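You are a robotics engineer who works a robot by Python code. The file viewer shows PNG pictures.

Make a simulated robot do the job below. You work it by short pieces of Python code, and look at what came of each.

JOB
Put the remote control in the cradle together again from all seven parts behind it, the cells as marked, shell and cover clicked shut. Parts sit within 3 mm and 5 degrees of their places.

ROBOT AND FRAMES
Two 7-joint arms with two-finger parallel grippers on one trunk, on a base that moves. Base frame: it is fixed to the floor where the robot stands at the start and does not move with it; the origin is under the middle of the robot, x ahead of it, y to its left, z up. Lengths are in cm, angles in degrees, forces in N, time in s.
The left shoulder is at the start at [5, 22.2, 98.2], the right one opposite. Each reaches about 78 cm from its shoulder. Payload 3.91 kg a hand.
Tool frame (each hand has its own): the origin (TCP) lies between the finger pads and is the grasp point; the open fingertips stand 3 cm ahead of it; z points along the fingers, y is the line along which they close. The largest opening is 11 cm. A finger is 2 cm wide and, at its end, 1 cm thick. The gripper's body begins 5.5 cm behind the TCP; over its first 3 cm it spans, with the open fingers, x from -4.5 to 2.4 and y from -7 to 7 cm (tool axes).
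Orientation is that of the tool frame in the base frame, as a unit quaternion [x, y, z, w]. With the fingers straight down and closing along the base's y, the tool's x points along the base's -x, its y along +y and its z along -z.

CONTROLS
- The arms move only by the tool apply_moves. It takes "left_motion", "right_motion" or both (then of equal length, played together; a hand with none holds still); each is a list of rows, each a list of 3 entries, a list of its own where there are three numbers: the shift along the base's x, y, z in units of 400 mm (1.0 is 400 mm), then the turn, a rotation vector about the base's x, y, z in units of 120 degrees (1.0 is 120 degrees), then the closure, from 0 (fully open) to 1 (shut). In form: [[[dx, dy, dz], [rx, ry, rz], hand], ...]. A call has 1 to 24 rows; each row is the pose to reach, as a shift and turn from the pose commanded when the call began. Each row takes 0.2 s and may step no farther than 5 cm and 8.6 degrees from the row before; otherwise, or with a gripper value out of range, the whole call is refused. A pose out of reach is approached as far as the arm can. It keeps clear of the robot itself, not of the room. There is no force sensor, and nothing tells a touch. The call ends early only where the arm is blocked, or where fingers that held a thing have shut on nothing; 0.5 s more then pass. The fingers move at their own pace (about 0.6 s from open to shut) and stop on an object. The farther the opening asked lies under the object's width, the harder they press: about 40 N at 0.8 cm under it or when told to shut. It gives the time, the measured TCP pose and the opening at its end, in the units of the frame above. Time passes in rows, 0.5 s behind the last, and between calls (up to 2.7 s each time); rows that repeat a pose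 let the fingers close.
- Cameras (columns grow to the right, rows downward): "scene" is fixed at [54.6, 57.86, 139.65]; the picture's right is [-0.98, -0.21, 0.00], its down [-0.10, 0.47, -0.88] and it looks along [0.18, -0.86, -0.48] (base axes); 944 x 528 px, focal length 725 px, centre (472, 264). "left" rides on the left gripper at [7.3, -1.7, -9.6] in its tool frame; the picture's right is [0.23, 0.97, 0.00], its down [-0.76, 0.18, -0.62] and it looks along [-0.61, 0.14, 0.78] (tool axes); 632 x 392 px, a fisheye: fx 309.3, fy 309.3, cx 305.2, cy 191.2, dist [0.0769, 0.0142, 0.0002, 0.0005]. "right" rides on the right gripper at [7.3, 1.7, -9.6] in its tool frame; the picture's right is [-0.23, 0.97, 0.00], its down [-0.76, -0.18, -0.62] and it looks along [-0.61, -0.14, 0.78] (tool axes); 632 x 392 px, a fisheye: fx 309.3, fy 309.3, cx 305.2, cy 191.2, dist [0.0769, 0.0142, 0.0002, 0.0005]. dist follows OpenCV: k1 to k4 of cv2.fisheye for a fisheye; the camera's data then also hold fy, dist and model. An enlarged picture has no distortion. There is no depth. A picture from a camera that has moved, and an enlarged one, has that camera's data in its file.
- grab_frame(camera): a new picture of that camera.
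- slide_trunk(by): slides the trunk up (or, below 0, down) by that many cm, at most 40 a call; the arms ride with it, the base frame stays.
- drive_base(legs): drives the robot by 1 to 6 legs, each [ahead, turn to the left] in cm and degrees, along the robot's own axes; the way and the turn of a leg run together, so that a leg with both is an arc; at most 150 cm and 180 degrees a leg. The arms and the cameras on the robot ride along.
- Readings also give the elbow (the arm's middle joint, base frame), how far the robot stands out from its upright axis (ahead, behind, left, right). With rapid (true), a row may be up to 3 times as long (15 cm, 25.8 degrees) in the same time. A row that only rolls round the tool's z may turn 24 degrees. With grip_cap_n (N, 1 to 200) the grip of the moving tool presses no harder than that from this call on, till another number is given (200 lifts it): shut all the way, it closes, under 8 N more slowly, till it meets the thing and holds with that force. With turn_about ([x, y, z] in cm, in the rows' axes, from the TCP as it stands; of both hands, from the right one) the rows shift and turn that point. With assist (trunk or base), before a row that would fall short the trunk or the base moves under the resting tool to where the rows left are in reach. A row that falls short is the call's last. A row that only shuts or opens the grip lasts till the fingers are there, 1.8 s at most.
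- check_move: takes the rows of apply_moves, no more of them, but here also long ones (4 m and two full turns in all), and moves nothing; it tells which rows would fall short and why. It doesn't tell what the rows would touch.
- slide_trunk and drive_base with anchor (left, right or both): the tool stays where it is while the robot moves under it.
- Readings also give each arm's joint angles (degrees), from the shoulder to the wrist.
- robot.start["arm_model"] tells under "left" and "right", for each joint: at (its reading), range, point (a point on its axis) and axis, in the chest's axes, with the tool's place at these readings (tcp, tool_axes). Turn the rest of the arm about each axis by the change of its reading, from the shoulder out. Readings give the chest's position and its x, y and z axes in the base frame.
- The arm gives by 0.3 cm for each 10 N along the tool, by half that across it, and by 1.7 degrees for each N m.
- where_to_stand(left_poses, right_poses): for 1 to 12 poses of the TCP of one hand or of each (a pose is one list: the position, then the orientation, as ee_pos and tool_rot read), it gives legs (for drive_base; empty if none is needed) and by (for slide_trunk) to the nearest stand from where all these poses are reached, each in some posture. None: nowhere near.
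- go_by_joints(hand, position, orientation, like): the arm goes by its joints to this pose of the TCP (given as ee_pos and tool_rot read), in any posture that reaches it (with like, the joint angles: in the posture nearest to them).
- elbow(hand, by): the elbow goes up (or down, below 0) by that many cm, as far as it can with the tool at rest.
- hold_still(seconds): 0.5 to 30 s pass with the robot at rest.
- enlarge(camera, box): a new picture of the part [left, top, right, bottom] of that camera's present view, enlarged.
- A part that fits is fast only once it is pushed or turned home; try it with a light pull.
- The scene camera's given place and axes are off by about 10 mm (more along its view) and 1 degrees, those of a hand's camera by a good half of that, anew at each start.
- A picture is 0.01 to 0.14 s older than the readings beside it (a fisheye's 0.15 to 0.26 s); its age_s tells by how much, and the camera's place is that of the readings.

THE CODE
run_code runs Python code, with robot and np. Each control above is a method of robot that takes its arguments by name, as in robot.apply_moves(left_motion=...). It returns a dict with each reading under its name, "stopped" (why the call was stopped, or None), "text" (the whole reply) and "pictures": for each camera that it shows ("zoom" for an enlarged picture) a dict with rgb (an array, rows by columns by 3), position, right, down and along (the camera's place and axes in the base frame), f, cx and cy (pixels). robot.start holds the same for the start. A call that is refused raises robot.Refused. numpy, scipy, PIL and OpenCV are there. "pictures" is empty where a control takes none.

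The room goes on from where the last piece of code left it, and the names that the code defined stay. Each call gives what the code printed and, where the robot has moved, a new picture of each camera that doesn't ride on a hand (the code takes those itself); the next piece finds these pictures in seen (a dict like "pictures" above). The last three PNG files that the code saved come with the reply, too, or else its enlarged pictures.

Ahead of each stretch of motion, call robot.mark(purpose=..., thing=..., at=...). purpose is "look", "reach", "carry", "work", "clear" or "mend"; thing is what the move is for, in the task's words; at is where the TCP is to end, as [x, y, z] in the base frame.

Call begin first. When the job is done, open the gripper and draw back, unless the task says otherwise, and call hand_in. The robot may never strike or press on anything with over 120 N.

Request:
begin()

```text
The code runs in /workdir/runs/start0.
clock: 0.0
left_ee_pos: [45.46, 10.17, 105.71]
left_tool_rot: [0.0, 1.0, 0.0, -0.001]
left_opening: 11.01
left_joint angles: [117.6, 20.8, -80.7, 71.8, -69.5, 115.2, -122.2]
left_elbow: [30.09, 31.13, 111.83]
right_ee_pos: [37.32, -27.83, 114.4]
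right_tool_rot: [0.0, 1.0, 0.0, 0.0]
right_opening: 11.0
right_joint angles: [-16.3, 143.7, 44.7, 77.5, -40.2, 111.2, -152.8]
right_elbow: [13.43, -38.85, 121.64]
trunk travel left (down, up): [-22.4, 25.9]
robot x, y, heading: [-0.29, -0.1, 0.2]
stands out: [50.1, 29.3, 37.7, 46.1]
chest position: [0.03, 0.04, 98.24]
chest axes: [[1.0, 0.0, 0.0], [0.0, 1.0, 0.0], [0.0, 0.0, 1.0]]
at 0 s; pictures: scene
```

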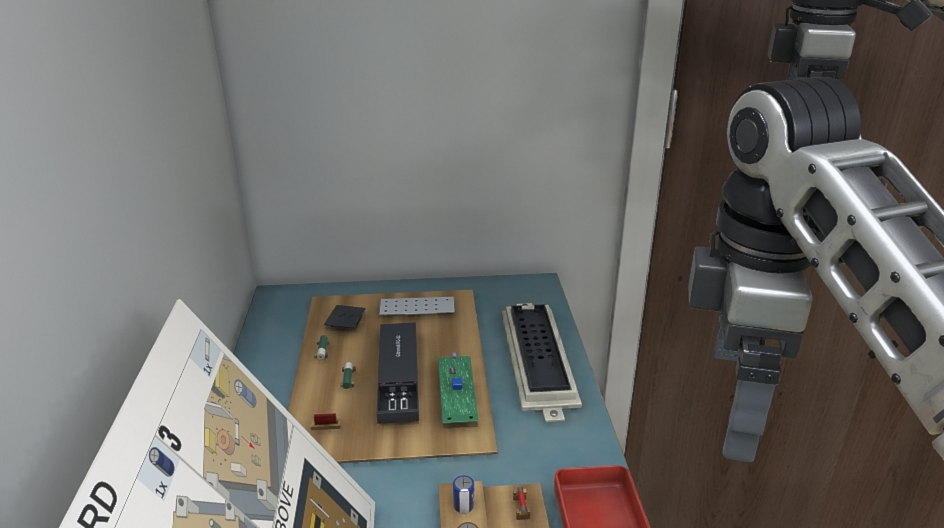

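```python
import json
print({k:v for k,v in robot.start.items() if k not in('pictures',)})
from PIL import Image
def save(p,n): Image.fromarray(p['rgb'].astype(np.uint8)).save(n)
r=robot.enlarge(camera='scene',box=[290,270,610,470]); Z0=r['pictures']['zoom']; print({k:v for k,v in Z0.items() if k!='rgb'},Z0['rgb'].shape); save(Z0,'z0.png')
r=robot.grab_frame(camera='left'); L0=r['pictures']['left']; save(L0,'l0.png');print({k:v for k,v in L0.items() if k!='rgb'})
r=robot.grab_frame(camera='right'); R0=r['pictures']['right']; save(R0,'r0.png');print({k:v for k,v in R0.items() if k!='rgb'})
```

```text
{'stopped': None, 'text': 'clock: 0.0\nleft_ee_pos: [45.46, 10.17, 105.71]\nleft_tool_rot: [0.0, 1.0, 0.0, -0.001]\nleft_opening: 11.01\nleft_joint angles: [117.6, 20.8, -80.7, 71.8, -69.5, 115.2, -122.2]\nleft_elbow: [30.09, 31.13, 111.83]\nright_ee_pos: [37.32, -27.83, 114.4]\nright_tool_rot: [0.0, 1.0, 0.0, 0.0]\nright_opening: 11.0\nright_joint angles: [-16.3, 143.7, 44.7, 77.5, -40.2, 111.2, -152.8]\nright_elbow: [13.43, -38.85, 121.64]\ntrunk travel left (down, up): [-22.4, 25.9]\nrobot x, y, heading: [-0.29, -0.1, 0.2]\nstands out: [50.1, 29.3, 37.7, 46.1]\nchest position: [0.03, 0.04, 98.24]\nchest axes: [[1.0, 0.0, 0.0], [0.0, 1.0, 0.0], [0.0, 0.0, 1.0]]', 'clock': 0.0, 'left_ee_pos': [45.46, 10.17, 105.71], 'left_tool_rot': [0.0, 1.0, 0.0, -0.001], 'left_opening': 11.01, 'left_joint angles': [117.6, 20.8, -80.7, 71.8, -69.5, 115.2, -122.2], 'left_elbow': [30.09, 31.13, 111.83], 'right_ee_pos': [37.32, -27.83, 114.4], 'right_tool_rot': [0.0, 1.0, 0.0, 0.0], 'right_opening': 11.0, 'right_joint angles': [-16.3, 143.7, 44.7, 77.5, -40.2, 111.2, -152.8], 'right_elbow': [13.43, -38.85, 121.64], 'trunk travel left (down, up)': [-22.4, 25.9], 'robot x, y, heading': [-0.29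, -0.1, 0.2], 'stands out': [50.1, 29.3, 37.7, 46.1], 'chest position': [0.03, 0.04, 98.24], 'chest axes': [[1.0, 0.0, 0.0], [0.0, 1.0, 0.0], [0.0, 0.0, 1.0]], 'arm_model': {'left': {'at': [117.65, 20.77, -80.73, 71.79, -69.52, 115.16, -122.2], 'range': [[-66.0, 170.0], [-23.0, 147.0], [-147.0, 147.0], [2.0, 144.0], [-164.0, 164.0], [-115.0, 115.0], [-172.0, 172.0]], 'point': [[5.0, 15.78, 0.0], [5.0, 22.22, 0.0], [12.39, 25.39, 3.87], [30.12, 30.93, 13.52], [35.99, 25.12, 18.08], [45.44, 10.13, 26.4], [45.44, 10.12, 20.9]], 'axis': [[0.0, -1.0, 0.0], [-0.464, 0.0, 0.8858], [-0.8283, -0.3546, -0.4339], [0.5085, -0.1506, -0.8478], [-0.4823, 0.7658, -0.4253], [0.8461, 0.533, 0.0002], [-0.0002, 0.0001, 1.0]], 'slides': [False, False, False, False, False, False, False], 'tcp': [45.44, 10.12, 7.4], 'tool_axes': [[-1.0, -0.0001, -0.0002], [-0.0001, 1.0, -0.0001], [0.0002, -0.0001, -1.0]]}, 'right': {'at': [-16.33, 143.69, 44.73, 77.52, -40.22, 111.23, -152.78], 'range': [[-66.0, 170.0], [-23.0, 147.0], [-147.0, 147.0], [2.0, 144.0], [-164.0, 164.0], [-115.0, 115.0], [-172.0, 172.0]], 'point': [[5.0, -15.78, 0.0], [5.0, -22.22, 0.0], [7.02, -27.51, 6.9], [13.34, -38.71, 23.41], [21.08, -36.19, 28.18], [37.32, -27.85, 35.28], [37.32, -27.85, 29.78]], 'axis': [[0.0, -1.0, 0.0], [-0.9596, 0.0, 0.2812], [0.2266, -0.5922, 0.7733], [-0.5571, 0.5724, 0.6016], [0.829, 0.4258, 0.3625], [-0.4568, 0.8896, -0.0003], [0.0005, -0.0001, -1.0]], 'slides': [False, False, False, False, False, False, False], 'tcp': [37.32, -27.85, 16.28], 'tool_axes': [[-1.0, 0.0008, -0.0005], [0.0008, 1.0, -0.0001], [0.0005, -0.0001, -1.0]]}}}
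{'position': array([ 54.6 ,  57.86, 139.65]), 'right': array([-0.978 , -0.2087,  0.    ]), 'down': array([-0.1005,  0.4712, -0.8763]), 'along': array([ 0.1828, -0.857 , -0.4818]), 'f': 1914.9, 'cx': 530.1, 'cy': -15.8, 'age_s': 0.084} (528, 944, 3)
{'position': array([ 38.03,   8.54, 115.24]), 'right': array([-2.272e-01,  9.738e-01,  4.000e-04]), 'down': array([0.761 , 0.1773, 0.6242]), 'along': array([ 0.6078,  0.1421, -0.7813]), 'f': 309.3, 'cx': 305.2, 'cy': 191.2, 'fy': 309.3, 'dist': array([0.0769, 0.0142, 0.0002, 0.0005]), 'model': 'fisheye', 'age_s': 0.227}
{'position': array([ 30.12, -26.16, 124.03]), 'right': array([ 2.280e-01,  9.737e-01, -3.000e-04]), 'down': array([ 0.7618, -0.1782,  0.6228]), 'along': array([ 0.6064, -0.1422, -0.7824]), 'f': 309.3, 'cx': 305.2, 'cy': 191.2, 'fy': 309.3, 'dist': array([0.0769, 0.0142, 0.0002, 0.0005]), 'model': 'fisheye', 'age_s': 0.233}
at 0 s; pictures: z0.png, l0.png, r0.png
```

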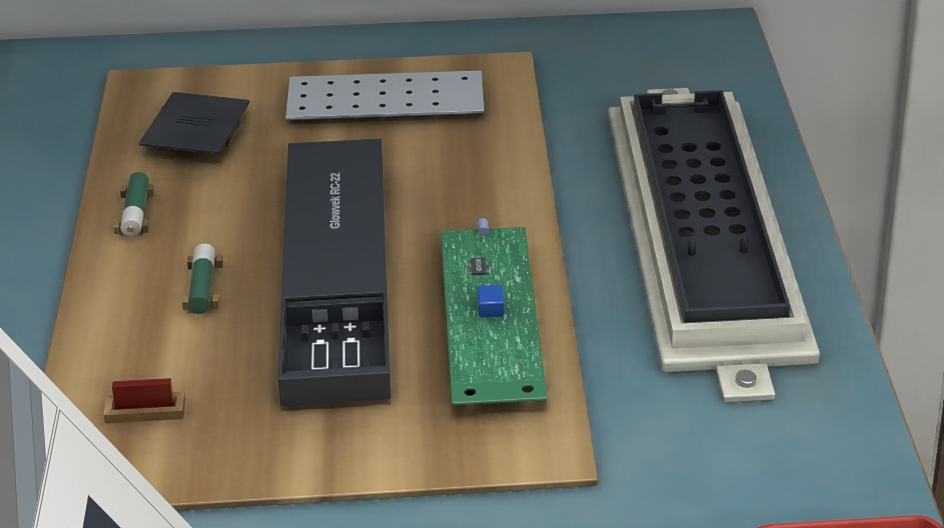

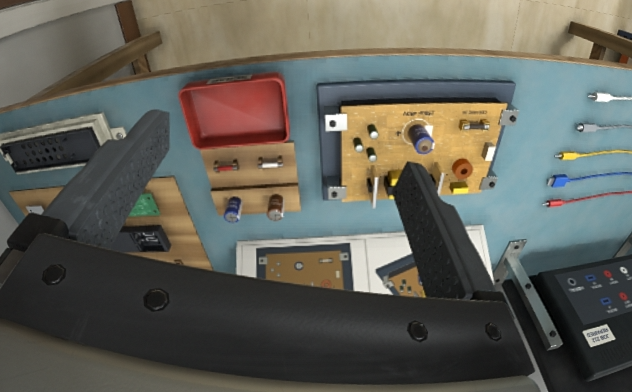

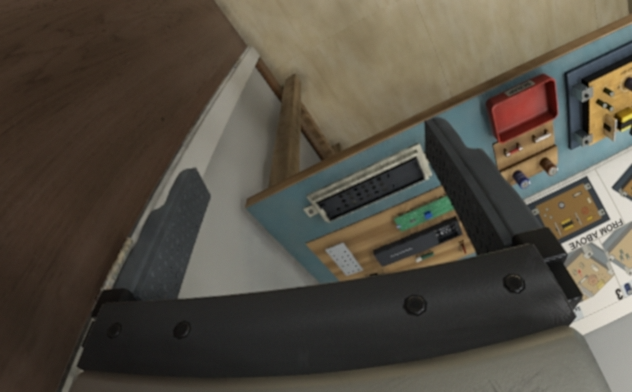

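```python
def zoom(cam,box,n=None):
    r=robot.enlarge(camera=cam,box=box); Z=r['pictures']['zoom']
    if n: save(Z,n)
    return Z
Zc=zoom('scene',[480,290,600,357],'a.png')
Zc2=zoom('scene',[490,357,610,424],'b.png')
Zs=zoom('scene',[370,340,490,435],'c.png')
print(Zc['rgb'].shape,Zs['rgb'].shape)
```

```text
(528, 944, 3) (528, 944, 3)
at 0 s; pictures: a.png, b.png, c.png
```

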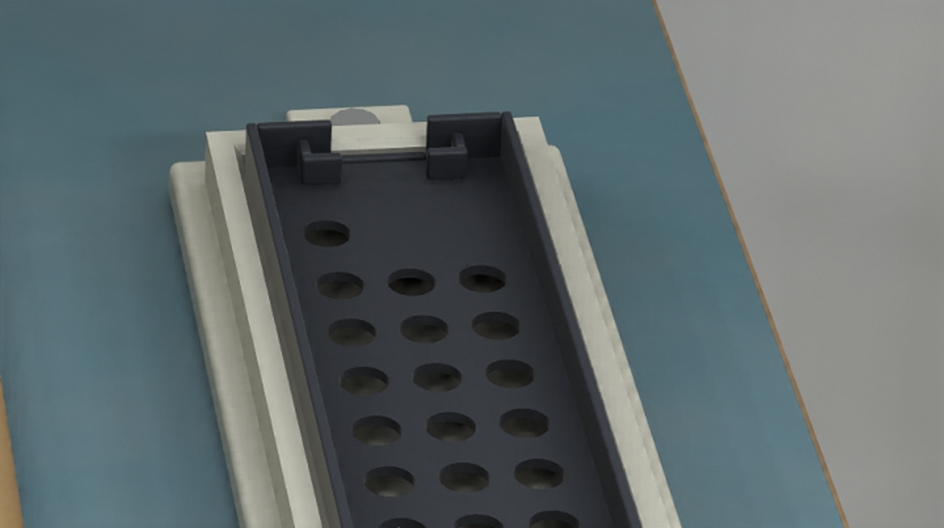

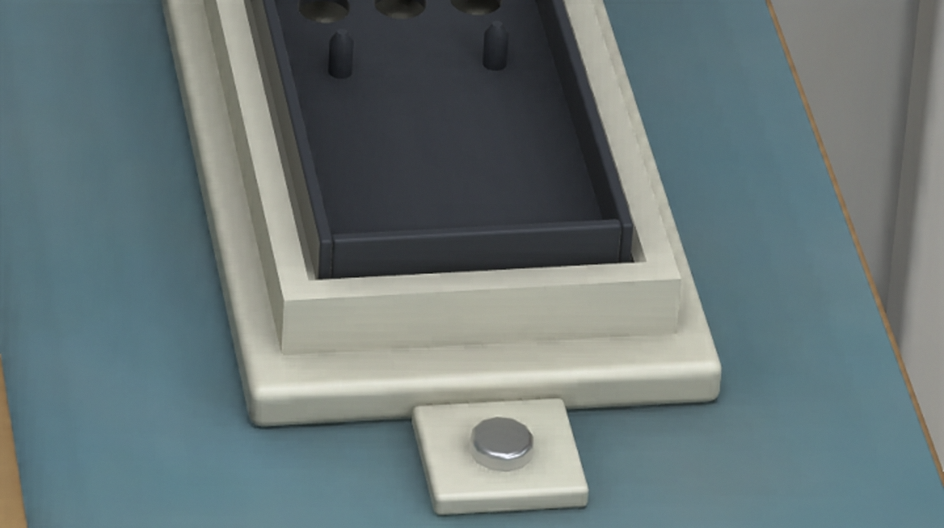

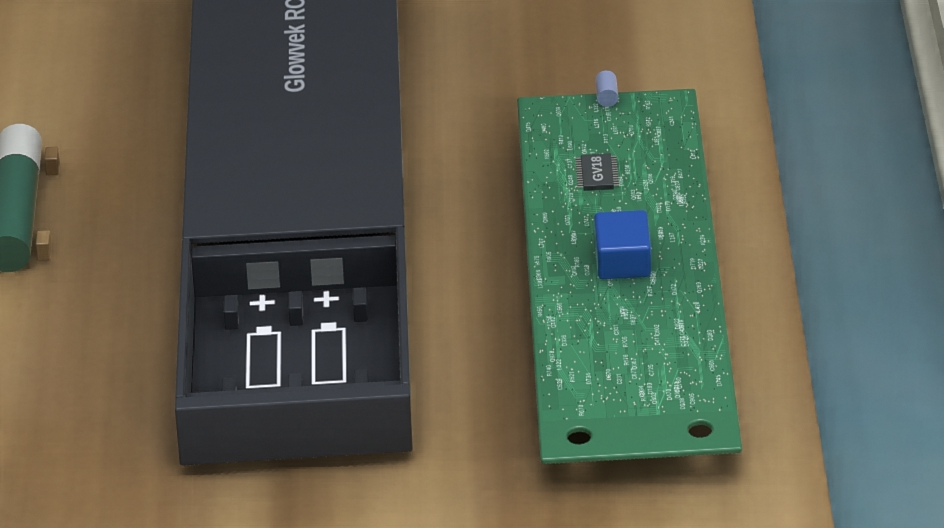

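```python
Z1=zoom('scene',[305,298,385,343],'a.png')
Z2=zoom('scene',[372,285,462,335],'b.png')
Z3=zoom('scene',[295,330,385,440],'c.png')
```

```text
at 0 s; pictures: a.png, b.png, c.png
```

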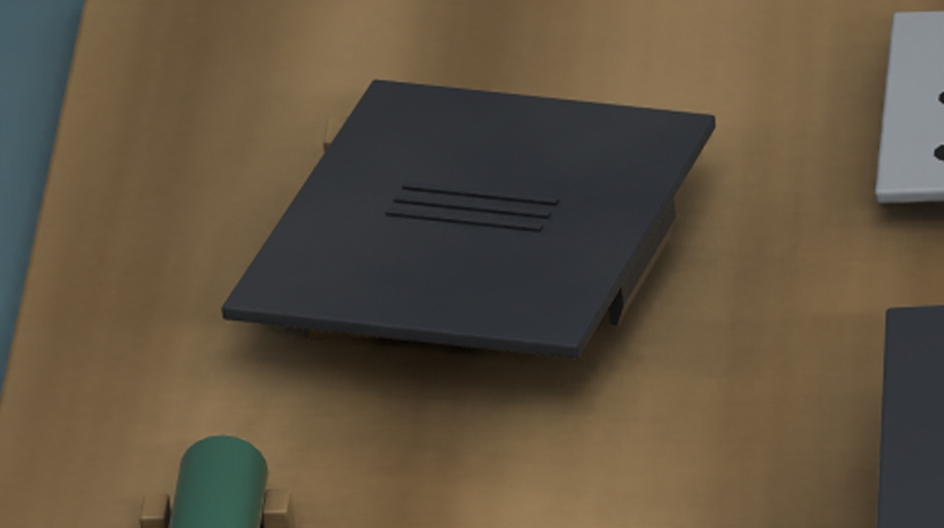

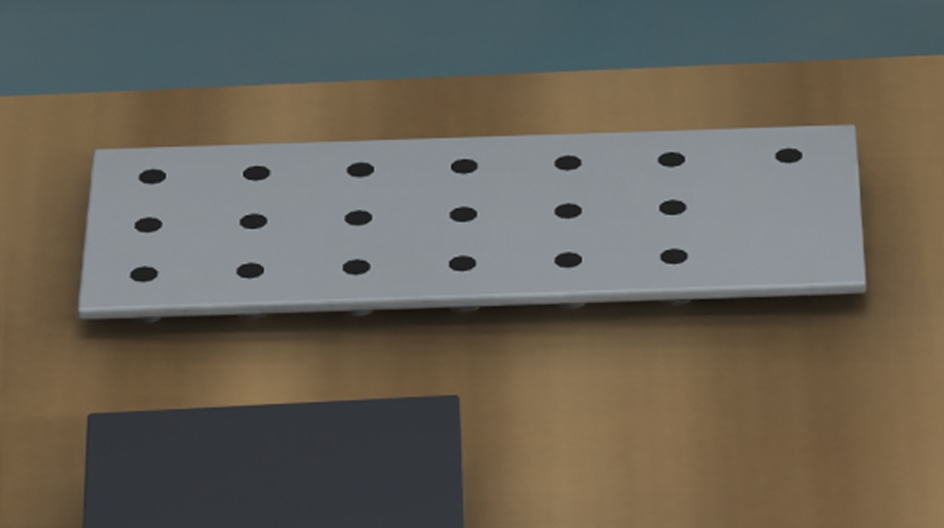

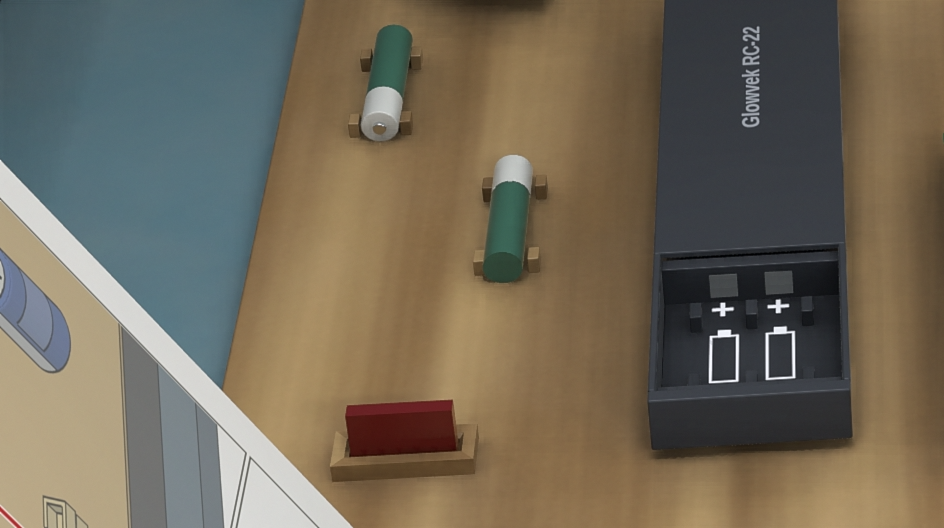

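```python
ZR=zoom('right',[290,130,490,290],'a.png')
ZL=zoom('left',[0,100,200,280],'b.png')
ZR2=zoom('right',[295,135,445,230],'c.png')
for Z in (ZR,ZL): print({k:v for k,v in Z.items() if k!='rgb'},Z['rgb'].shape)
```

```text
{'position': array([ 30.12, -26.16, 124.03]), 'right': array([ 2.280e-01,  9.737e-01, -3.000e-04]), 'down': array([ 0.7618, -0.1782,  0.6228]), 'along': array([ 0.6064, -0.1422, -0.7824]), 'f': 869.5, 'cx': 43.7, 'cy': 254.3, 'age_s': 0.233} (632, 632, 3)
{'position': array([ 38.03,   8.54, 115.24]), 'right': array([-2.272e-01,  9.738e-01,  4.000e-04]), 'down': array([0.761 , 0.1773, 0.6242]), 'along': array([ 0.6078,  0.1421, -0.7813]), 'f': 635.2, 'cx': 854.3, 'cy': 319.4, 'age_s': 0.227} (632, 632, 3)
at 0 s; pictures: a.png, b.png, c.png
```

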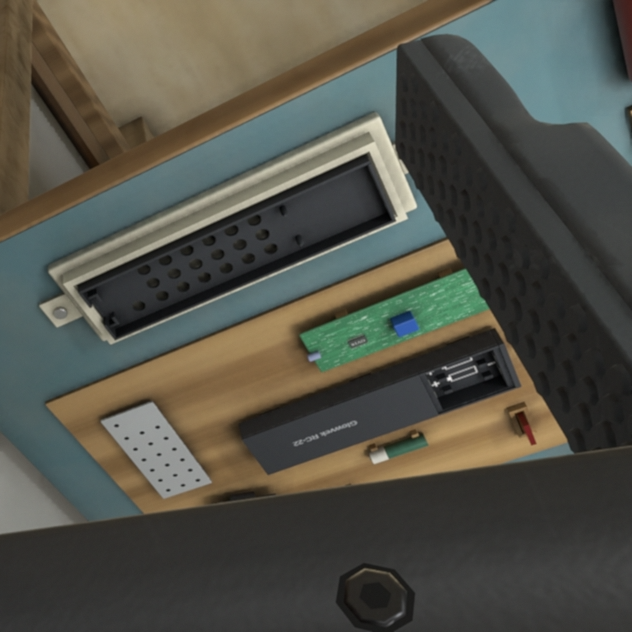

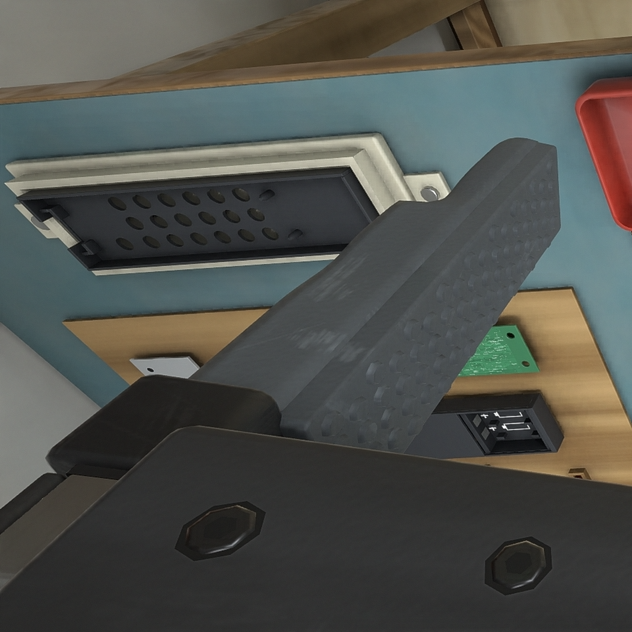

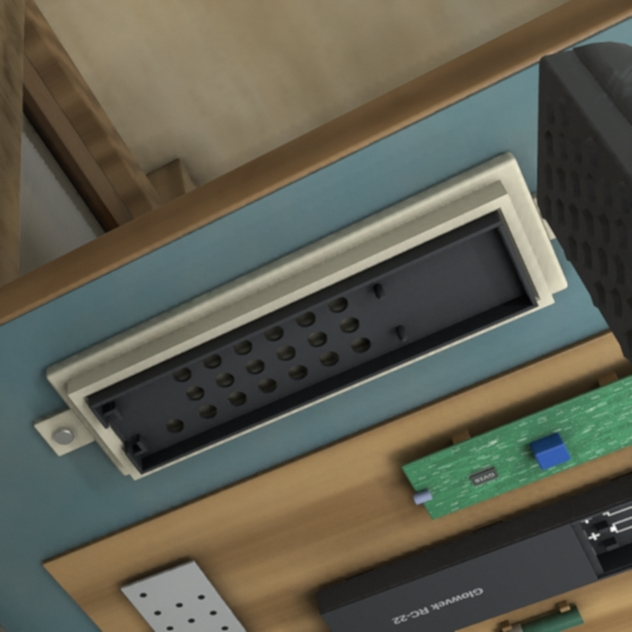

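```python
import cv2
from scipy.spatial.transform import Rotation as Rot
from scipy.optimize import least_squares
np.set_printoptions(precision=3,suppress=True,linewidth=150)
def camdir(P,u,v):
    x=(u-P['cx'])/P['f']; y=(v-P['cy'])/P.get('fy',P['f'])
    if P.get('model')=='fisheye':
        td=np.hypot(x,y); k=P['dist']; t=td
        for _ in range(20):
            g=t*(1+k[0]*t**2+k[1]*t**4+k[2]*t**6+k[3]*t**8)-td
            dg=1+3*k[0]*t**2+5*k[1]*t**4+7*k[2]*t**6+9*k[3]*t**8
            t-=g/dg
        s=np.sin(t)/max(td,1e-9)
        return np.array([x*s,y*s,np.cos(t)])
    d=np.array([x,y,1.]); return d/np.linalg.norm(d)
def RM(P): 
    M=np.array([P['right'],P['down'],P['along']]).T
    U,_,V=np.linalg.svd(M); return U@V
def ray(P,u,v): return np.array(P['position'],float),RM(P)@camdir(P,u,v)
def proj(P,X):
    d=RM(P).T@(np.array(X,float)-P['position'])
    if P.get('model')=='fisheye':
        r=np.hypot(d[0],d[1]); t=np.arctan2(r,d[2]);k=P['dist']
        td=t*(1+k[0]*t**2+k[1]*t**4+k[2]*t**6+k[3]*t**8)
        return np.array([P['cx']+P['f']*td*d[0]/r,P['cy']+P['f']*td*d[1]/r])
    return np.array([P['cx']+P['f']*d[0]/d[2],P['cy']+P['f']*d[1]/d[2]])
def tri(obs):
    A=np.zeros((3,3));b=np.zeros(3);rs=[ray(*o) for o in obs]
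    for o,d in rs:
        M=np.eye(3)-np.outer(d,d);A+=M;b+=M@o
    X=np.linalg.solve(A,b)
    return X,np.array([np.linalg.norm(np.cross(X-o,d)) for o,d in rs])
def onz(P,u,v,z):
    o,d=ray(P,u,v); return o+d*(z-o[2])/d[2]
print('tray far corner',tri([(Z0,532,53),(ZR,46,403),(ZL,63,321)]))
print('tray near corner',tri([(Z0,597,481),(ZL,573,288)]))
print('screw near',tri([(Z0,745,377),(ZL,430,193)]))
print('pin l',tri([(Zc2,341,31),(ZR2,402,339),(ZL,289,237)]))
print('pin r',tri([(Zc2,496,23),(ZR2,379,298),(ZL,261,198)]))
print('hole single',tri([(Zc,327,233),(ZR2,176,425)]))
print('mat single',tri([(Z2,789,156),(ZR,117,425),(ZL,151,369)]))
print('blue',tri([(Zs,623,230),(ZR,406,327)]))
print('shell corner',tri([(Z2,88,414),(ZR,268,473)]))
```

```text
tray far corner (array([ 74.974, -36.269,  82.569]), array([0.564, 0.373, 0.354]))
tray near corner (array([64.958, -3.26 , 81.889]), array([0.564, 0.564]))
screw near (array([ 59.456, -10.581,  82.511]), array([0.564, 0.564]))
pin l (array([ 63.36 , -18.469,  83.938]), array([0.798, 0.492, 0.377]))
pin r (array([ 60.98 , -19.228,  83.937]), array([0.869, 0.553, 0.404]))
hole single (array([ 66.159, -28.403,  83.45 ]), array([0.577, 0.577]))
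mat single (array([ 77.847, -31.796,  83.119]), array([0.5  , 0.31 , 0.315]))
blue (array([ 71.764, -12.366,  83.666]), array([0.466, 0.466]))
shell corner (array([ 84.76 , -21.998,  83.884]), array([0.202, 0.202]))
at 0 s; pictures: none, as the robot has not moved
```

```python
S0=robot.start['pictures']['scene']
print('table corner',tri([(Z0,755,8),(R0,247,203)]))
for n,(u,v) in dict(tfr=(557,273),tbr=(257,286),tedge=(649,527),tray1=(472,290),tray2=(314,297),tray3=(497,452),tray4=(340,461)).items(): print(n,onz(S0,u,v,81.7))
for n,(u,v) in dict(cover=(345,317),mat=(417,305),cellA=(322,347),cellB=(348,374),win=(325,418),shell=(398,368),pcb=(457,383),cradle=(540,348)).items(): print(n,onz(S0,u,v,83.3))
for uv in [(0,112),(150,70),(320,52),(480,52),(630,64)]: print(onz(L0,*uv,81.7))
for uv in [(247,203),(430,120),(630,18)]: print(onz(R0,*uv,81.7))
print('floor/wall',[onz(R0,*uv,0) for uv in [(215,0),(250,48),(262,62),(330,145)]])
Zw=zoom('right',[150,0,450,260],'a.png')
Zw2=zoom('left',[0,0,632,200],'b.png')
Zw3=zoom('scene',[0,270,460,528],'c.png')
```

```text
table corner (array([ 62.522, -44.441,  82.255]), array([0.195, 0.195]))
tfr [ 62.478 -45.132  81.7  ]
tbr [108.141 -31.15   81.7  ]
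tedge [47.912  4.439 81.7  ]
tray1 [ 74.839 -37.002  81.7  ]
tray2 [ 98.069 -29.91   81.7  ]
tray3 [64.66  -2.798 81.7  ]
tray4 [81.451  2.226 81.7  ]
cover [ 90.397 -23.288  83.3  ]
mat [ 81.253 -28.525  83.3  ]
cellA [ 90.767 -15.708  83.3  ]
cellB [ 85.291 -10.881  83.3  ]
win [84.95  -2.439 83.3  ]
shell [ 79.48  -13.397  83.3  ]
pcb [ 71.406 -11.984  83.3  ]
cradle [ 62.281 -21.551  83.3  ]
[ 59.787 -32.46   81.7  ]
[50.834 -6.736 81.7  ]
[45.342 11.873 81.7  ]
[40.005 29.32  81.7  ]
[32.188 53.048 81.7  ]
[ 63.188 -44.806  81.7  ]
[ 53.597 -11.798  81.7  ]
[40.253 24.882 81.7  ]
floor/wall [array([ 29.774, -60.689,   0.   ]), array([ 51.355, -53.423,   0.   ]), array([ 58.079, -50.468,   0.   ]), array([102.34 , -31.362,   0.   ])]
at 0 s; pictures: a.png, b.png, c.png
```

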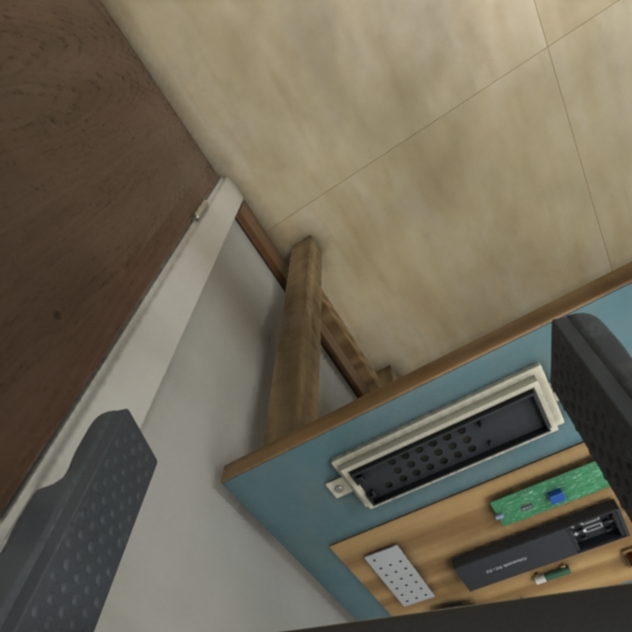

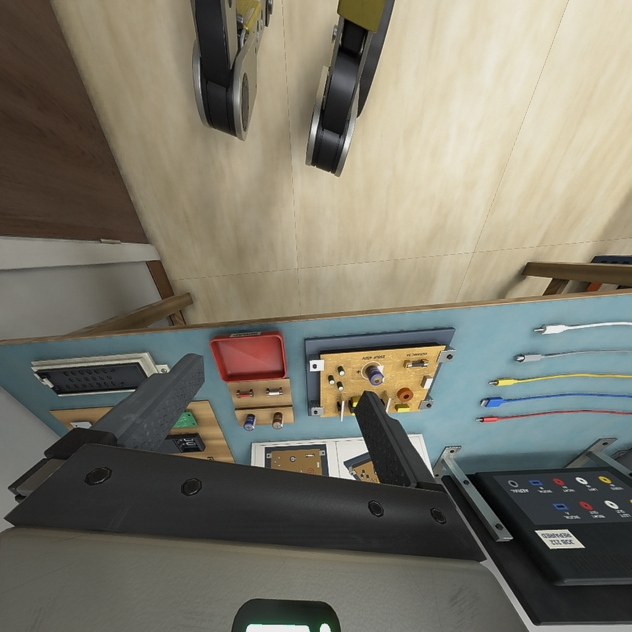

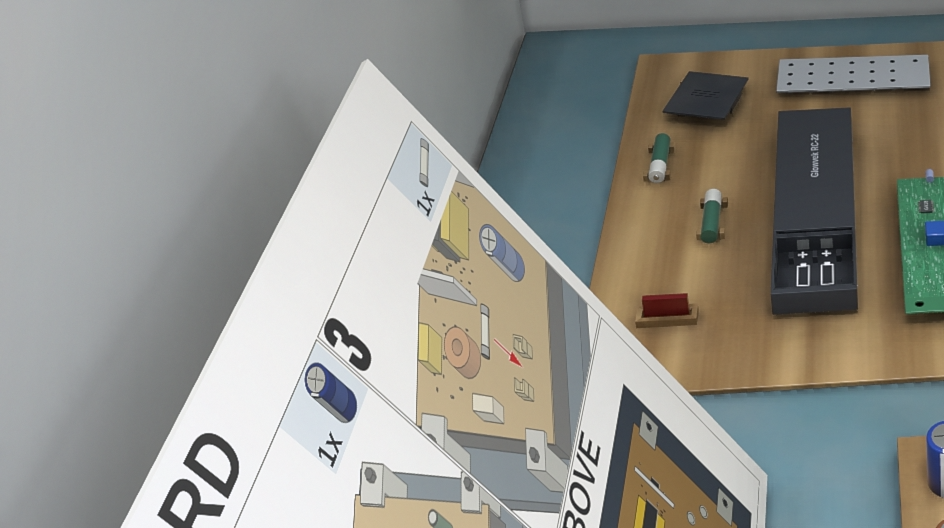

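```python
TH=np.radians(17.2); Ut=np.array([np.cos(TH),np.sin(TH),0]); Vt=np.array([-np.sin(TH),np.cos(TH),0])
def T(X): X=np.array(X); return np.array([X@Ut,X@Vt,X[2]])
def B(u,v,z): return u*Ut+v*Vt+np.array([0,0,z])
def show(P,pts,z,name=''):
    print(name,[T(onz(P,u,v,z))[:2].round(2).tolist() for u,v in pts])
show(Z2,[(95,150),(855,125),(866,286),(79,311)],83.1,'mat')
show(Z2,[(152,176),(144,274),(671,159),(674,257),(789,156)],83.1,'matdots')
show(Zc,[(327,233),(340,285),(411,282),(483,278)],83.45,'holes')
show(Zc,[(247,124),(512,112)],84.4,'front top far')
show(Zc2,[(319,236),(633,222)],84.4,'front top near')
show(Zc2,[(341,73),(496,65)],83.45,'pins base')
show(Zc,[(331,122),(428,117),(301,155),(341,153),(427,150),(467,149)],84.3,'slot')
show(Zs,[(517,97),(695,89),(741,448),(541,459),(579,435),(700,429)],82.9,'pcb')
show(Zs,[(596,212),(648,211),(651,248),(598,250)],83.9,'blue')
show(Z2,[(88,414),(459,396)],84.2,'shell far');show(Zs,[(176,400),(410,387),(184,237),(403,226)],84.2,'shell near')
show(Z1,[(374,80),(715,115),(580,346),(222,306)],83.3,'cover')
show(Z3,[(346,405),(453,401),(454,411),(346,416)],83.8,'win')
show(Z3,[(395,35),(380,127),(514,166),(503,266)],82.8,'cells')
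print('sheet corner low', tri([(S0,375,501),(Zw2,251,444)]))
Zr3=zoom('right',[480,130,632,340],'a.png')
```

```text
mat [[74.47, -53.72], [63.69, -53.43], [63.83, -49.18], [74.6, -49.51]]
matdots [[73.65, -52.95], [73.73, -50.38], [66.35, -52.75], [66.43, -50.16], [64.68, -52.68]]
holes [[54.58, -45.83], [54.6, -44.15], [53.33, -44.14], [52.04, -44.15]]
front top far [[55.73, -48.11], [50.86, -48.08]]
front top near [[55.96, -29.61], [51.09, -29.51]]
pins base [[54.7, -34.92], [52.15, -34.91]]
slot [[54.17, -48.2], [52.38, -48.21], [54.88, -47.13], [54.15, -47.14], [52.59, -47.1], [51.86, -47.06]]
pcb [[66.73, -38.66], [62.5, -38.6], [62.65, -25.86], [66.85, -25.89], [66.01, -26.57], [63.46, -26.53]]
blue [[65.23, -32.81], [64.07, -32.75], [64.1, -31.43], [65.27, -31.46]]
shell far [[74.33, -45.27], [69.46, -45.26]]
shell near [[74.38, -26.91], [69.51, -26.88], [74.34, -32.36], [69.53, -32.31]]
cover [[80.89, -52.38], [76.62, -51.18], [78.02, -46.16], [82.33, -47.41]]
win [[81.69, -27.62], [79.12, -27.53], [79.07, -27.16], [81.65, -27.21]]
cells [[82.12, -44.86], [82.13, -40.41], [78.36, -38.28], [78.39, -33.96]]
sheet corner low (array([76.194,  6.418, 81.935]), array([0.643, 0.643]))
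at 0 s; pictures: a.png
```

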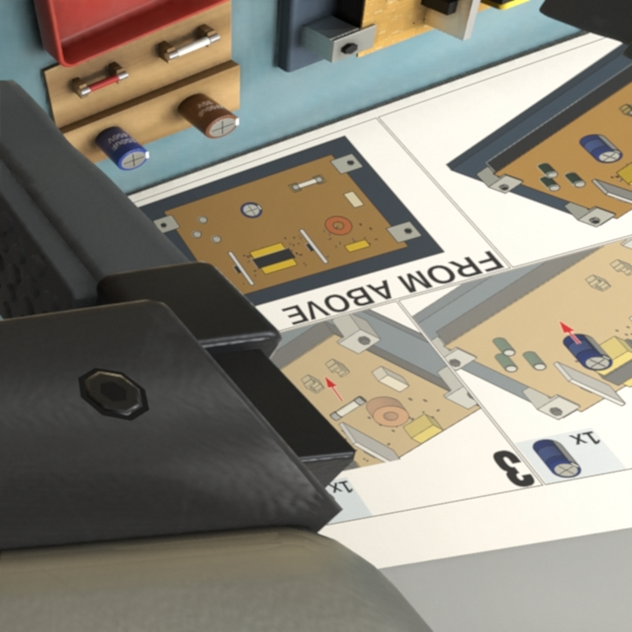

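```python
print({k:v for k,v in Zw2.items() if k!='rgb'})
for z in (10,45,60): print(z,onz(Zw2,226,135,z),onz(Zw2,326,172,z))
RD=Rot.from_quat([0,1,0,0])
def Rpsi(psi): return Rot.from_euler('z',psi,degrees=True)*RD
def pose(u,v,z,psi): return list(B(u,v,z))+list(Rpsi(psi).as_quat())
ps=[pose(69.1,-51.4,86,-162.8),pose(53.3,-41.5,87,-72.8),pose(80.4,-27.4,86,-72.8),pose(53.3,-47.6,87,-72.8),pose(64.6,-32,86,-72.8),pose(71.9,-36,86,-72.8),pose(82,-42.6,85.5,-252.8),pose(82,-42.6,95,-252.8),pose(53.4,-32,87,-72.8),pose(53.4,-32,97,-72.8),pose(79.4,-49.3,86,-88),pose(79.4,-49.3,95,-88)]
r=robot.where_to_stand(right_poses=[[float(x) for x in p] for p in ps]); print(r['text'])
a=zoom('right',[0,0,632,200],'a.png')
b=zoom('left',[0,0,632,20],'b.png')
```

```text
{'position': array([ 38.03,   8.54, 115.24]), 'right': array([-0.227,  0.974,  0.   ]), 'down': array([0.761, 0.177, 0.624]), 'along': array([ 0.608,  0.142, -0.781]), 'f': 198.7, 'cx': 296.5, 'cy': 410.0, 'age_s': 0.227}
10 [ 14.7   -20.166  10.   ] [14.806 13.658 10.   ]
45 [ 22.459 -10.619  45.   ] [22.53  11.956 45.   ]
60 [25.784 -6.528 60.   ] [25.84  11.226 60.   ]
legs: [[37.5, 0.0], [0.0, 15.0]]
by: -10.0
at 0 s; pictures: scene, a.png, b.png
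```

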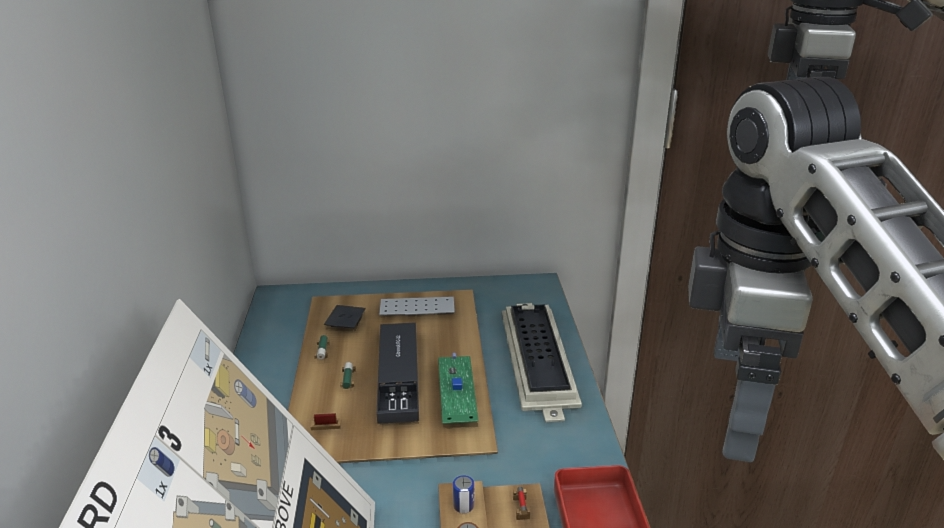

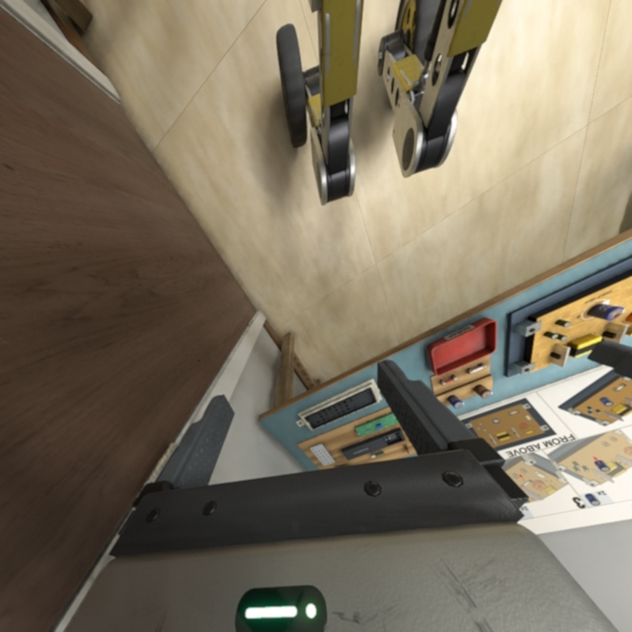

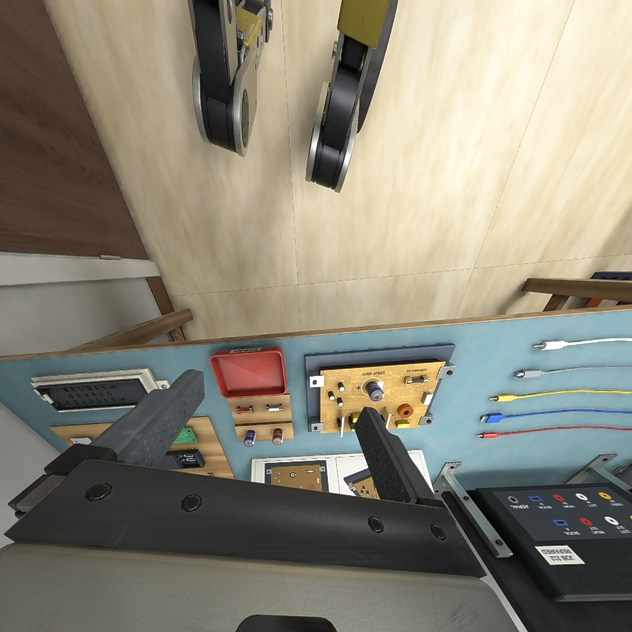

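```python
AM=robot.start['arm_model']
def fk(hand,q):
    m=AM[hand]; R=np.eye(3); t=np.zeros(3); pts=[]
    for i in range(7):
        a=np.array(m['axis'][i]);a=a/np.linalg.norm(a);p=np.array(m['point'][i])
        pts.append(R@p+t)
        Ri=cv2.Rodrigues(a*np.radians(q[i]-m['at'][i]))[0]
        t=R@(p-Ri@p)+t; R=R@Ri
    return R@np.array(m['tcp'])+t, R@np.array(m['tool_axes']).T, np.array(pts)
def ik(hand,p,Rm,q0,w=0.003,mg=3):
    rg=np.array(AM[hand]['range'])
    def f(q):
        pp,RR,_=fk(hand,q)
        return np.r_[pp-p,30*Rot.from_matrix(RR@Rm.T).as_rotvec(),w*(q-q0)]
    s=least_squares(f,np.clip(q0,rg[:,0]+mg+.1,rg[:,1]-mg-.1),bounds=(rg[:,0]+mg,rg[:,1]-mg))
    return s.x,np.linalg.norm(s.fun[:6])
P=[(53.3,-41.5,97,-72.8),(53.3,-41.5,87,-72.8),(53.4,-32,87,-72.8),(53.3,-47.6,87,-72.8),(64.6,-32,86,-72.8),(80.4,-27.4,86,-72.8),(79.4,-49.3,86,-88),(79.4,-49.3,94,-88),(69.1,-51.4,86,-162.8),(69.1,-51.4,94,-162.8),(82,-42.6,85.5,-252.8),(82,-42.6,94,-252.8)]
for (ub,vb,zc) in [(27,-5,98.2),(27,-5,108)]:
    print(ub,vb,zc); q=np.array(AM['right']['at'])
    for u,v,z,psi in P:
        q,e=ik('right',np.array([u-ub,v-vb,z-zc]),Rpsi(psi-17.2).as_matrix(),q)
        print((u,v,z,psi),q.round(0),round(e,2),(fk('right',q)[2][3]+[ub,vb,zc]).round(0))
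```

```text
27 -5 98.2
(53.3, -41.5, 97, -72.8) [ 21. 144. -14. 124. -39.  77. -80.] 0.0 [ 25. -45. 121.]
(53.3, -41.5, 87, -72.8) [ 13. 139. -22. 134. -53.  59. -73.] 0.0 [ 29. -47. 120.]
(53.4, -32, 87, -72.8) [  2. 144.   1. 141. -47.  53. -54.] 0.06 [ 33. -45. 122.]
(53.3, -47.6, 87, -72.8) [ 16. 138. -32. 125. -53.  60. -86.] 0.0 [ 28. -48. 119.]
(64.6, -32, 86, -72.8) [-23. 144.  15. 118. -49.  56. -57.] 0.0 [ 43. -44. 120.]
(80.4, -27.4, 86, -72.8) [-63. 144.  59.  79. -66.  80. -54.] 1.25 [ 55. -43. 109.]
(79.4, -49.3, 86, -88) [-63. 130.  53.  60. -68.  86. -71.] 0.0 [ 51. -49. 106.]
(79.4, -49.3, 94, -88) [-57. 134.  55.  52. -66.  96. -75.] 0.0 [ 51. -48. 109.]
(69.1, -51.4, 86, -162.8) [-48. 107.  50.  88. -78.  91.  11.] 0.0 [ 40. -55. 104.]
(69.1, -51.4, 94, -162.8) [-41. 112.  53.  82. -75. 101.  10.] 0.0 [ 41. -54. 107.]
(82, -42.6, 85.5, -252.8) [-63. 139.  49.  60. -61.  82. 100.] 0.0 [ 53. -46. 108.]
(82, -42.6, 94, -252.8) [-57. 143.  51.  52. -59.  93.  96.] 0.0 [ 53. -44. 111.]
27 -5 108
(53.3, -41.5, 97, -72.8) [ 11. 144. -23. 133. -48.  55. -77.] 0.0 [ 29. -45. 132.]
(53.3, -41.5, 87, -72.8) [-10. 140. -25. 136. -66.  33. -64.] 0.0 [ 38. -47. 130.]
(53.4, -32, 87, -72.8) [-23. 144.   0. 141. -71.  35. -38.] 1.12 [ 43. -45. 129.]
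(53.3, -47.6, 87, -72.8) [ -1. 133. -35. 127. -65.  40. -78.] 0.0 [ 34. -50. 127.]
(64.6, -32, 86, -72.8) [-39. 144.  14. 119. -63.  42. -47.] 0.0 [ 49. -44. 126.]
(80.4, -27.4, 86, -72.8) [-63. 144.  44.  87. -65.  61. -54.] 3.53 [ 55. -44. 118.]
(79.4, -49.3, 86, -88) [-63. 139.  23.  62. -45.  63. -78.] 0.01 [ 53. -46. 117.]
(79.4, -49.3, 94, -88) [-54. 139.  23.  61. -45.  73. -78.] 0.0 [ 52. -46. 120.]
(69.1, -51.4, 86, -162.8) [-41. 144. -12.  90. -25.  43. -15.] 0.0 [ 49. -45. 125.]
(69.1, -51.4, 94, -162.8) [-29. 144. -12.  89. -29.  55. -13.] 0.0 [ 45. -45. 128.]
(82, -42.6, 85.5, -252.8) [-63. 144.  26.  67. -46.  60.  96.] 1.22 [ 55. -44. 118.]
(82, -42.6, 94, -252.8) [-58. 144.  33.  61. -48.  74.  96.] 0.0 [ 54. -44. 120.]
at 0 s; pictures: none, as the robot has not moved
```

```python
rg=np.array(AM['right']['range']); mid=rg.mean(1); half=(rg[:,1]-rg[:,0])/2
def ikc(hand,p,Rm,q0):
    def f(q):
        pp,RR,_=fk(hand,q)
        return np.r_[pp-p,30*Rot.from_matrix(RR@Rm.T).as_rotvec(),0.1*((q-mid)/half)**3]
    s=least_squares(f,np.clip(q0,rg[:,0]+.1,rg[:,1]-.1),bounds=(rg[:,0],rg[:,1]),max_nfev=60)
    return s.x,np.linalg.norm(s.fun[:6])
rng=np.random.default_rng(0)
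for zc in (98.2,112):
  sols=[]
  for i in range(14):
    q,e=ikc('right',np.array([66-27,-41+5,88-zc]),Rpsi(-90).as_matrix(),mid+half*rng.uniform(-.8,.8,7))
    if e<0.05 and not any(np.abs(q-s).max()<25 for s in sols): sols.append(q); print(zc,q.round(0),(fk('right',q)[2][3]+[27,-5,zc]).round(0))
print('start pose'); sols=[]
for i in range(14):
    q,e=ikc('right',np.array([37.3,-27.8,16.2]),Rpsi(0).as_matrix(),mid+half*rng.uniform(-.8,.8,7))
    if e<0.05 and not any(np.abs(q-s).max()<25 for s in sols): sols.append(q); print(q.round(0),(fk('right',q)[2][3]).round(0))
```

```text
98.2 [-24. 120.  24. 108. 115. -79. 118.] [ 40. -53. 112.]
98.2 [ 137.  -21.  128.  108. -129.  -65.   27.] [ 52. -18. 118.]
98.2 [-24. 120.  24. 108. -65.  79. -62.] [ 40. -53. 112.]
98.2 [ 147.  -11.  142.  108.   35.   56. -141.] [ 50. -23. 122.]
98.2 [111.  74. -97. 108. -81. 100. -56.] [ 42. -55. 102.]
112 [ 128.   -6.  147.  110.   52.   38. -154.] [ 56. -25. 129.]
112 [-43. 122.  18. 110. -75.  56. -58.] [ 44. -52. 123.]
112 [ 75.  75. -82. 110.  84. -85. 124.] [ 41. -56. 110.]
112 [ 74.  75. -81. 110. -96.  85. -56.] [ 41. -56. 110.]
112 [ 120.  -16.  136.  110. -112.  -49.   17.] [ 58. -20. 125.]
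start pose
[ -21.  141.   53.   78.  136. -114.   31.] [ 15. -40.  22.]
[162. -23. 132.  78.  30. 105. 143.] [ 15. -12.  26.]
[ 158.   40. -125.   78.  135. -115.   32.] [ 15. -40.  22.]
[ -21.  141.   53.   78.  -45.  114. -149.] [ 15. -40.  22.]
[ 158.   40. -125.   78.  -45.  115. -148.] [ 15. -40.  22.]
at 0 s; pictures: none, as the robot has not moved
```

```python
for (ub,vb,zc) in [(27,-5,108),(27,-5,114)]:
    print(ub,vb,zc); q=np.array([74,60,-70,110,-96,85,-56.])
    for u,v,z,psi in P:
        q,e=ikc('right',np.array([u-ub,v-vb,z-zc]),Rpsi(psi-17.2).as_matrix(),q)
        print((u,v,z,psi),q.round(0),round(e,2),(fk('right',q)[2][3]+[ub,vb,zc]).round(0))
```

```text
27 -5 108
(53.3, -41.5, 97, -72.8) [ 38. 109. -26. 133. -71.  89. -57.] 0.0 [ 28. -56. 116.]
(53.3, -41.5, 87, -72.8) [ 17. 111. -33. 136. -86.  66. -54.] 0.0 [ 31. -55. 118.]
(53.4, -32, 87, -72.8) [-27. 116.  14. 144. -88.  63. -28.] 0.0 [ 40. -54. 119.]
(53.3, -47.6, 87, -72.8) [ 29. 113. -48. 127. -83.  65. -69.] 0.0 [ 28. -55. 118.]
(64.6, -32, 86, -72.8) [ 65.  65. -67. 119. -99.  95. -38.] 0.0 [ 45. -53. 103.]
(80.4, -27.4, 86, -72.8) [ 92.  37. -99.  76. -86.  83. -51.] 0.0 [ 57. -44. 109.]
(79.4, -49.3, 86, -88) [ 89.  55. -95.  62. -88.  85. -68.] 0.0 [ 51. -50. 108.]
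(79.4, -49.3, 94, -88) [ 102.   54. -101.   61.  -84.   93.  -69.] 0.0 [ 51. -50. 112.]
(69.1, -51.4, 86, -162.8) [ 82.  77. -86.  90. -92.  86.  13.] 0.0 [ 41. -56. 107.]
(69.1, -51.4, 94, -162.8) [100.  77. -93.  89. -88.  97.  13.] 0.0 [ 41. -56. 109.]
(82, -42.6, 85.5, -252.8) [ 89.  47. -96.  61. -87.  84. 104.] 0.0 [ 54. -48. 107.]
(82, -42.6, 94, -252.8) [ 102.   46. -102.   61.  -81.   91.  104.] 0.0 [ 54. -47. 112.]
27 -5 114
(53.3, -41.5, 97, -72.8) [ 34. 108. -37. 136. -81.  78. -55.] 0.0 [ 29. -56. 121.]
(53.3, -41.5, 87, -72.8) [  6. 104. -33. 133. -99.  61. -49.] 0.0 [ 33. -56. 120.]
(53.4, -32, 87, -72.8) [ -44.  120.   14.  141. -102.   53.  -19.] 0.0 [ 44. -53. 124.]
(53.3, -47.6, 87, -72.8) [ 17. 109. -48. 125. -91.  56. -65.] 0.0 [ 31. -56. 122.]
(64.6, -32, 86, -72.8) [  54.   63.  -66.  117. -108.   90.  -40.] 0.0 [ 45. -53. 106.]
(80.4, -27.4, 86, -72.8) [ 79.  36. -89.  74. -97.  82. -52.] 0.0 [ 57. -43. 109.]
(79.4, -49.3, 86, -88) [ 80.  53. -91.  58. -91.  79. -70.] 0.0 [ 51. -50. 110.]
(79.4, -49.3, 94, -88) [ 92.  55. -96.  62. -87.  87. -68.] 0.0 [ 51. -51. 114.]
(69.1, -51.4, 86, -162.8) [ 70.  75. -82.  87. -95.  78.  12.] 0.0 [ 41. -55. 111.]
(69.1, -51.4, 94, -162.8) [ 86.  77. -87.  90. -91.  89.  13.] 0.0 [ 41. -56. 114.]
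(82, -42.6, 85.5, -252.8) [ 80.  45. -92.  58. -91.  79. 103.] 0.0 [ 54. -47. 110.]
(82, -42.6, 94, -252.8) [ 93.  47. -98.  62. -86.  86. 104.] 0.0 [ 54. -48. 115.]
at 0 s; pictures: none, as the robot has not moved
```

```python
def legs_end(legs):
    x=y=h=0.
    for a,t in legs:
        t=np.radians(t)
        for i in range(100): h+=t/200; x+=a/100*np.cos(h); y+=a/100*np.sin(h); h+=t/200
    return x,y,np.degrees(h)
for legs in ([[14,0],[5,42]],[[13,0],[4,48]]):
    x,y,h=legs_end(legs); Rb=Rot.from_euler('z',h,degrees=True); c=np.array([x,y,98.24])
    print(legs,'base',T(c),'shoulder',T(c+Rb.apply([5,-22.2,0])),'left',T(c+Rb.apply([45.5,10.2,7.4])),'right',T(c+Rb.apply([37.3,-27.8,16.2])))
    q=np.array(AM['right']['at'])
    for u,v,z,psi in P+[(80.4,-27.4,86,-162.8),(80.4,-27.4,95,-162.8),(53.3,-47.6,87,-162.8)]:
        q,e=ik('right',Rb.inv().apply(B(u,v,z)-c),(Rb.inv()*Rpsi(psi)).as_matrix(),q,mg=8)
        print((u,v,z,psi),q.round(0),round(e,2),T(Rb.apply(fk('right',q)[2][3])+c).round(0))
for uv in [(517,245),(545,345),(540,275),(630,255)]: print(T(onz(L0,*uv,82)),T(onz(L0,*uv,90)))
```

```text
[[14, 0], [5, 42]] base [18.252 -3.816 98.24 ] shoulder [ 32.103 -21.871  98.24 ] left [ 55.277  24.528 105.64 ] right [ 63.773 -13.407 114.44 ]
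(53.3, -41.5, 97, -72.8) [ 55. 139. -43. 117. -57.  96. -74.] 0.01 [ 25. -48. 112.]
(53.3, -41.5, 87, -72.8) [ 58. 138. -62. 127. -68.  80. -72.] 0.0 [ 26. -48. 110.]
(53.4, -32, 87, -72.8) [ 49. 129. -46. 136. -65.  79. -51.] 0.73 [ 31. -49. 111.]
(53.3, -47.6, 87, -72.8) [ 59. 139. -67. 117. -69.  81. -85.] 0.0 [ 25. -48. 110.]
(64.6, -32, 86, -72.8) [ 61. 100. -51. 115. -81.  97. -48.] 0.0 [ 42. -50. 101.]
(80.4, -27.4, 86, -72.8) [ 81.  66. -63.  74. -99. 107. -59.] 0.0 [ 56. -40.  97.]
(79.4, -49.3, 86, -88) [  84.   77.  -63.   48. -105.  105.  -81.] 0.0 [ 52. -44.  98.]
(79.4, -49.3, 94, -88) [ 127.   70. -112.   38.  -93.  107.  -85.] 0.01 [ 53. -43. 105.]
(69.1, -51.4, 86, -162.8) [111. 101. -93.  79. -98. 107.   2.] 0.01 [ 41. -50.  97.]
(69.1, -51.4, 94, -162.8) [ 41. 105. -27.  73. -84. 107.   0.] 0.01 [ 42. -49. 104.]
(82, -42.6, 85.5, -252.8) [  77.   70.  -52.   52. -110.  107.   92.] 0.0 [ 54. -42.  97.]
(82, -42.6, 94, -252.8) [ 119.   66. -104.   43.  -91.  107.   90.] 0.01 [ 54. -41. 105.]
(80.4, -27.4, 86, -162.8) [ 109.   67. -104.   74.  -84.   95.   32.] 0.0 [ 55. -41. 102.]
(80.4, -27.4, 95, -162.8) [ 119.   62. -102.   67.  -83.  107.   29.] 0.0 [ 55. -39. 105.]
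(53.3, -47.6, 87, -162.8) [ 94. 130. -76. 117. -84. 107.  11.] 0.0 [ 26. -51.  97.]
[[13, 0], [4, 48]] base [16.275 -3.384 98.24 ] shoulder [ 31.938 -19.893  98.24 ] left [ 50.135  28.675 105.64 ] right [ 62.549  -8.164 114.44 ]
(53.3, -41.5, 97, -72.8) [ 66. 139. -49. 114. -63. 104. -74.] 0.01 [ 26. -47. 108.]
(53.3, -41.5, 87, -72.8) [ 74. 139. -70. 123. -75.  92. -73.] 0.0 [ 25. -48. 105.]
(53.4, -32, 87, -72.8) [ 71. 130. -61. 136. -72.  91. -50.] 0.0 [ 30. -49. 105.]
(53.3, -47.6, 87, -72.8) [ 82. 139. -74. 113. -80.  98. -84.] 0.0 [ 25. -49. 102.]
(64.6, -32, 86, -72.8) [ 79. 107. -69. 114. -83.  99. -51.] 0.0 [ 41. -48. 100.]
(80.4, -27.4, 86, -72.8) [ 86.  74. -71.  73. -96. 104. -61.] 0.0 [ 55. -39.  98.]
(79.4, -49.3, 86, -88) [  91.   82.  -71.   41. -105.  103.  -86.] 0.0 [ 52. -42.  99.]
(79.4, -49.3, 94, -88) [ 132.   72. -117.   29.  -97.  107.  -92.] 0.01 [ 54. -39. 105.]
(69.1, -51.4, 86, -162.8) [104. 106. -85.  74. -99. 107.  -3.] 0.01 [ 42. -48.  97.]
(69.1, -51.4, 94, -162.8) [ 53. 108. -40.  68. -85. 107.  -4.] 0.01 [ 42. -47. 104.]
(82, -42.6, 85.5, -252.8) [  72.   75.  -45.   47. -113.  107.   88.] 0.0 [ 54. -40.  97.]
(82, -42.6, 94, -252.8) [ 125.   70. -111.   36.  -93.  107.   85.] 0.01 [ 55. -38. 105.]
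(80.4, -27.4, 86, -162.8) [ 116.   74. -112.   73.  -84.   96.   29.] 0.0 [ 54. -39. 102.]
(80.4, -27.4, 95, -162.8) [ 127.   68. -112.   65.  -83.  107.   26.] 0.0 [ 55. -38. 105.]
(53.3, -47.6, 87, -162.8) [ 94. 137. -75. 113. -86. 107.   7.] 0.0 [ 26. -49.  97.]
[81.043 33.717 82.   ] [70.889 24.859 90.   ]
[140.936  74.809  82.   ] [116.367  56.061  90.   ]
[92.847 45.417 82.   ] [79.852 33.743 90.   ]
[91.633 75.019 82.   ] [78.931 56.221 90.   ]
at 0 s; pictures: none, as the robot has not moved
```

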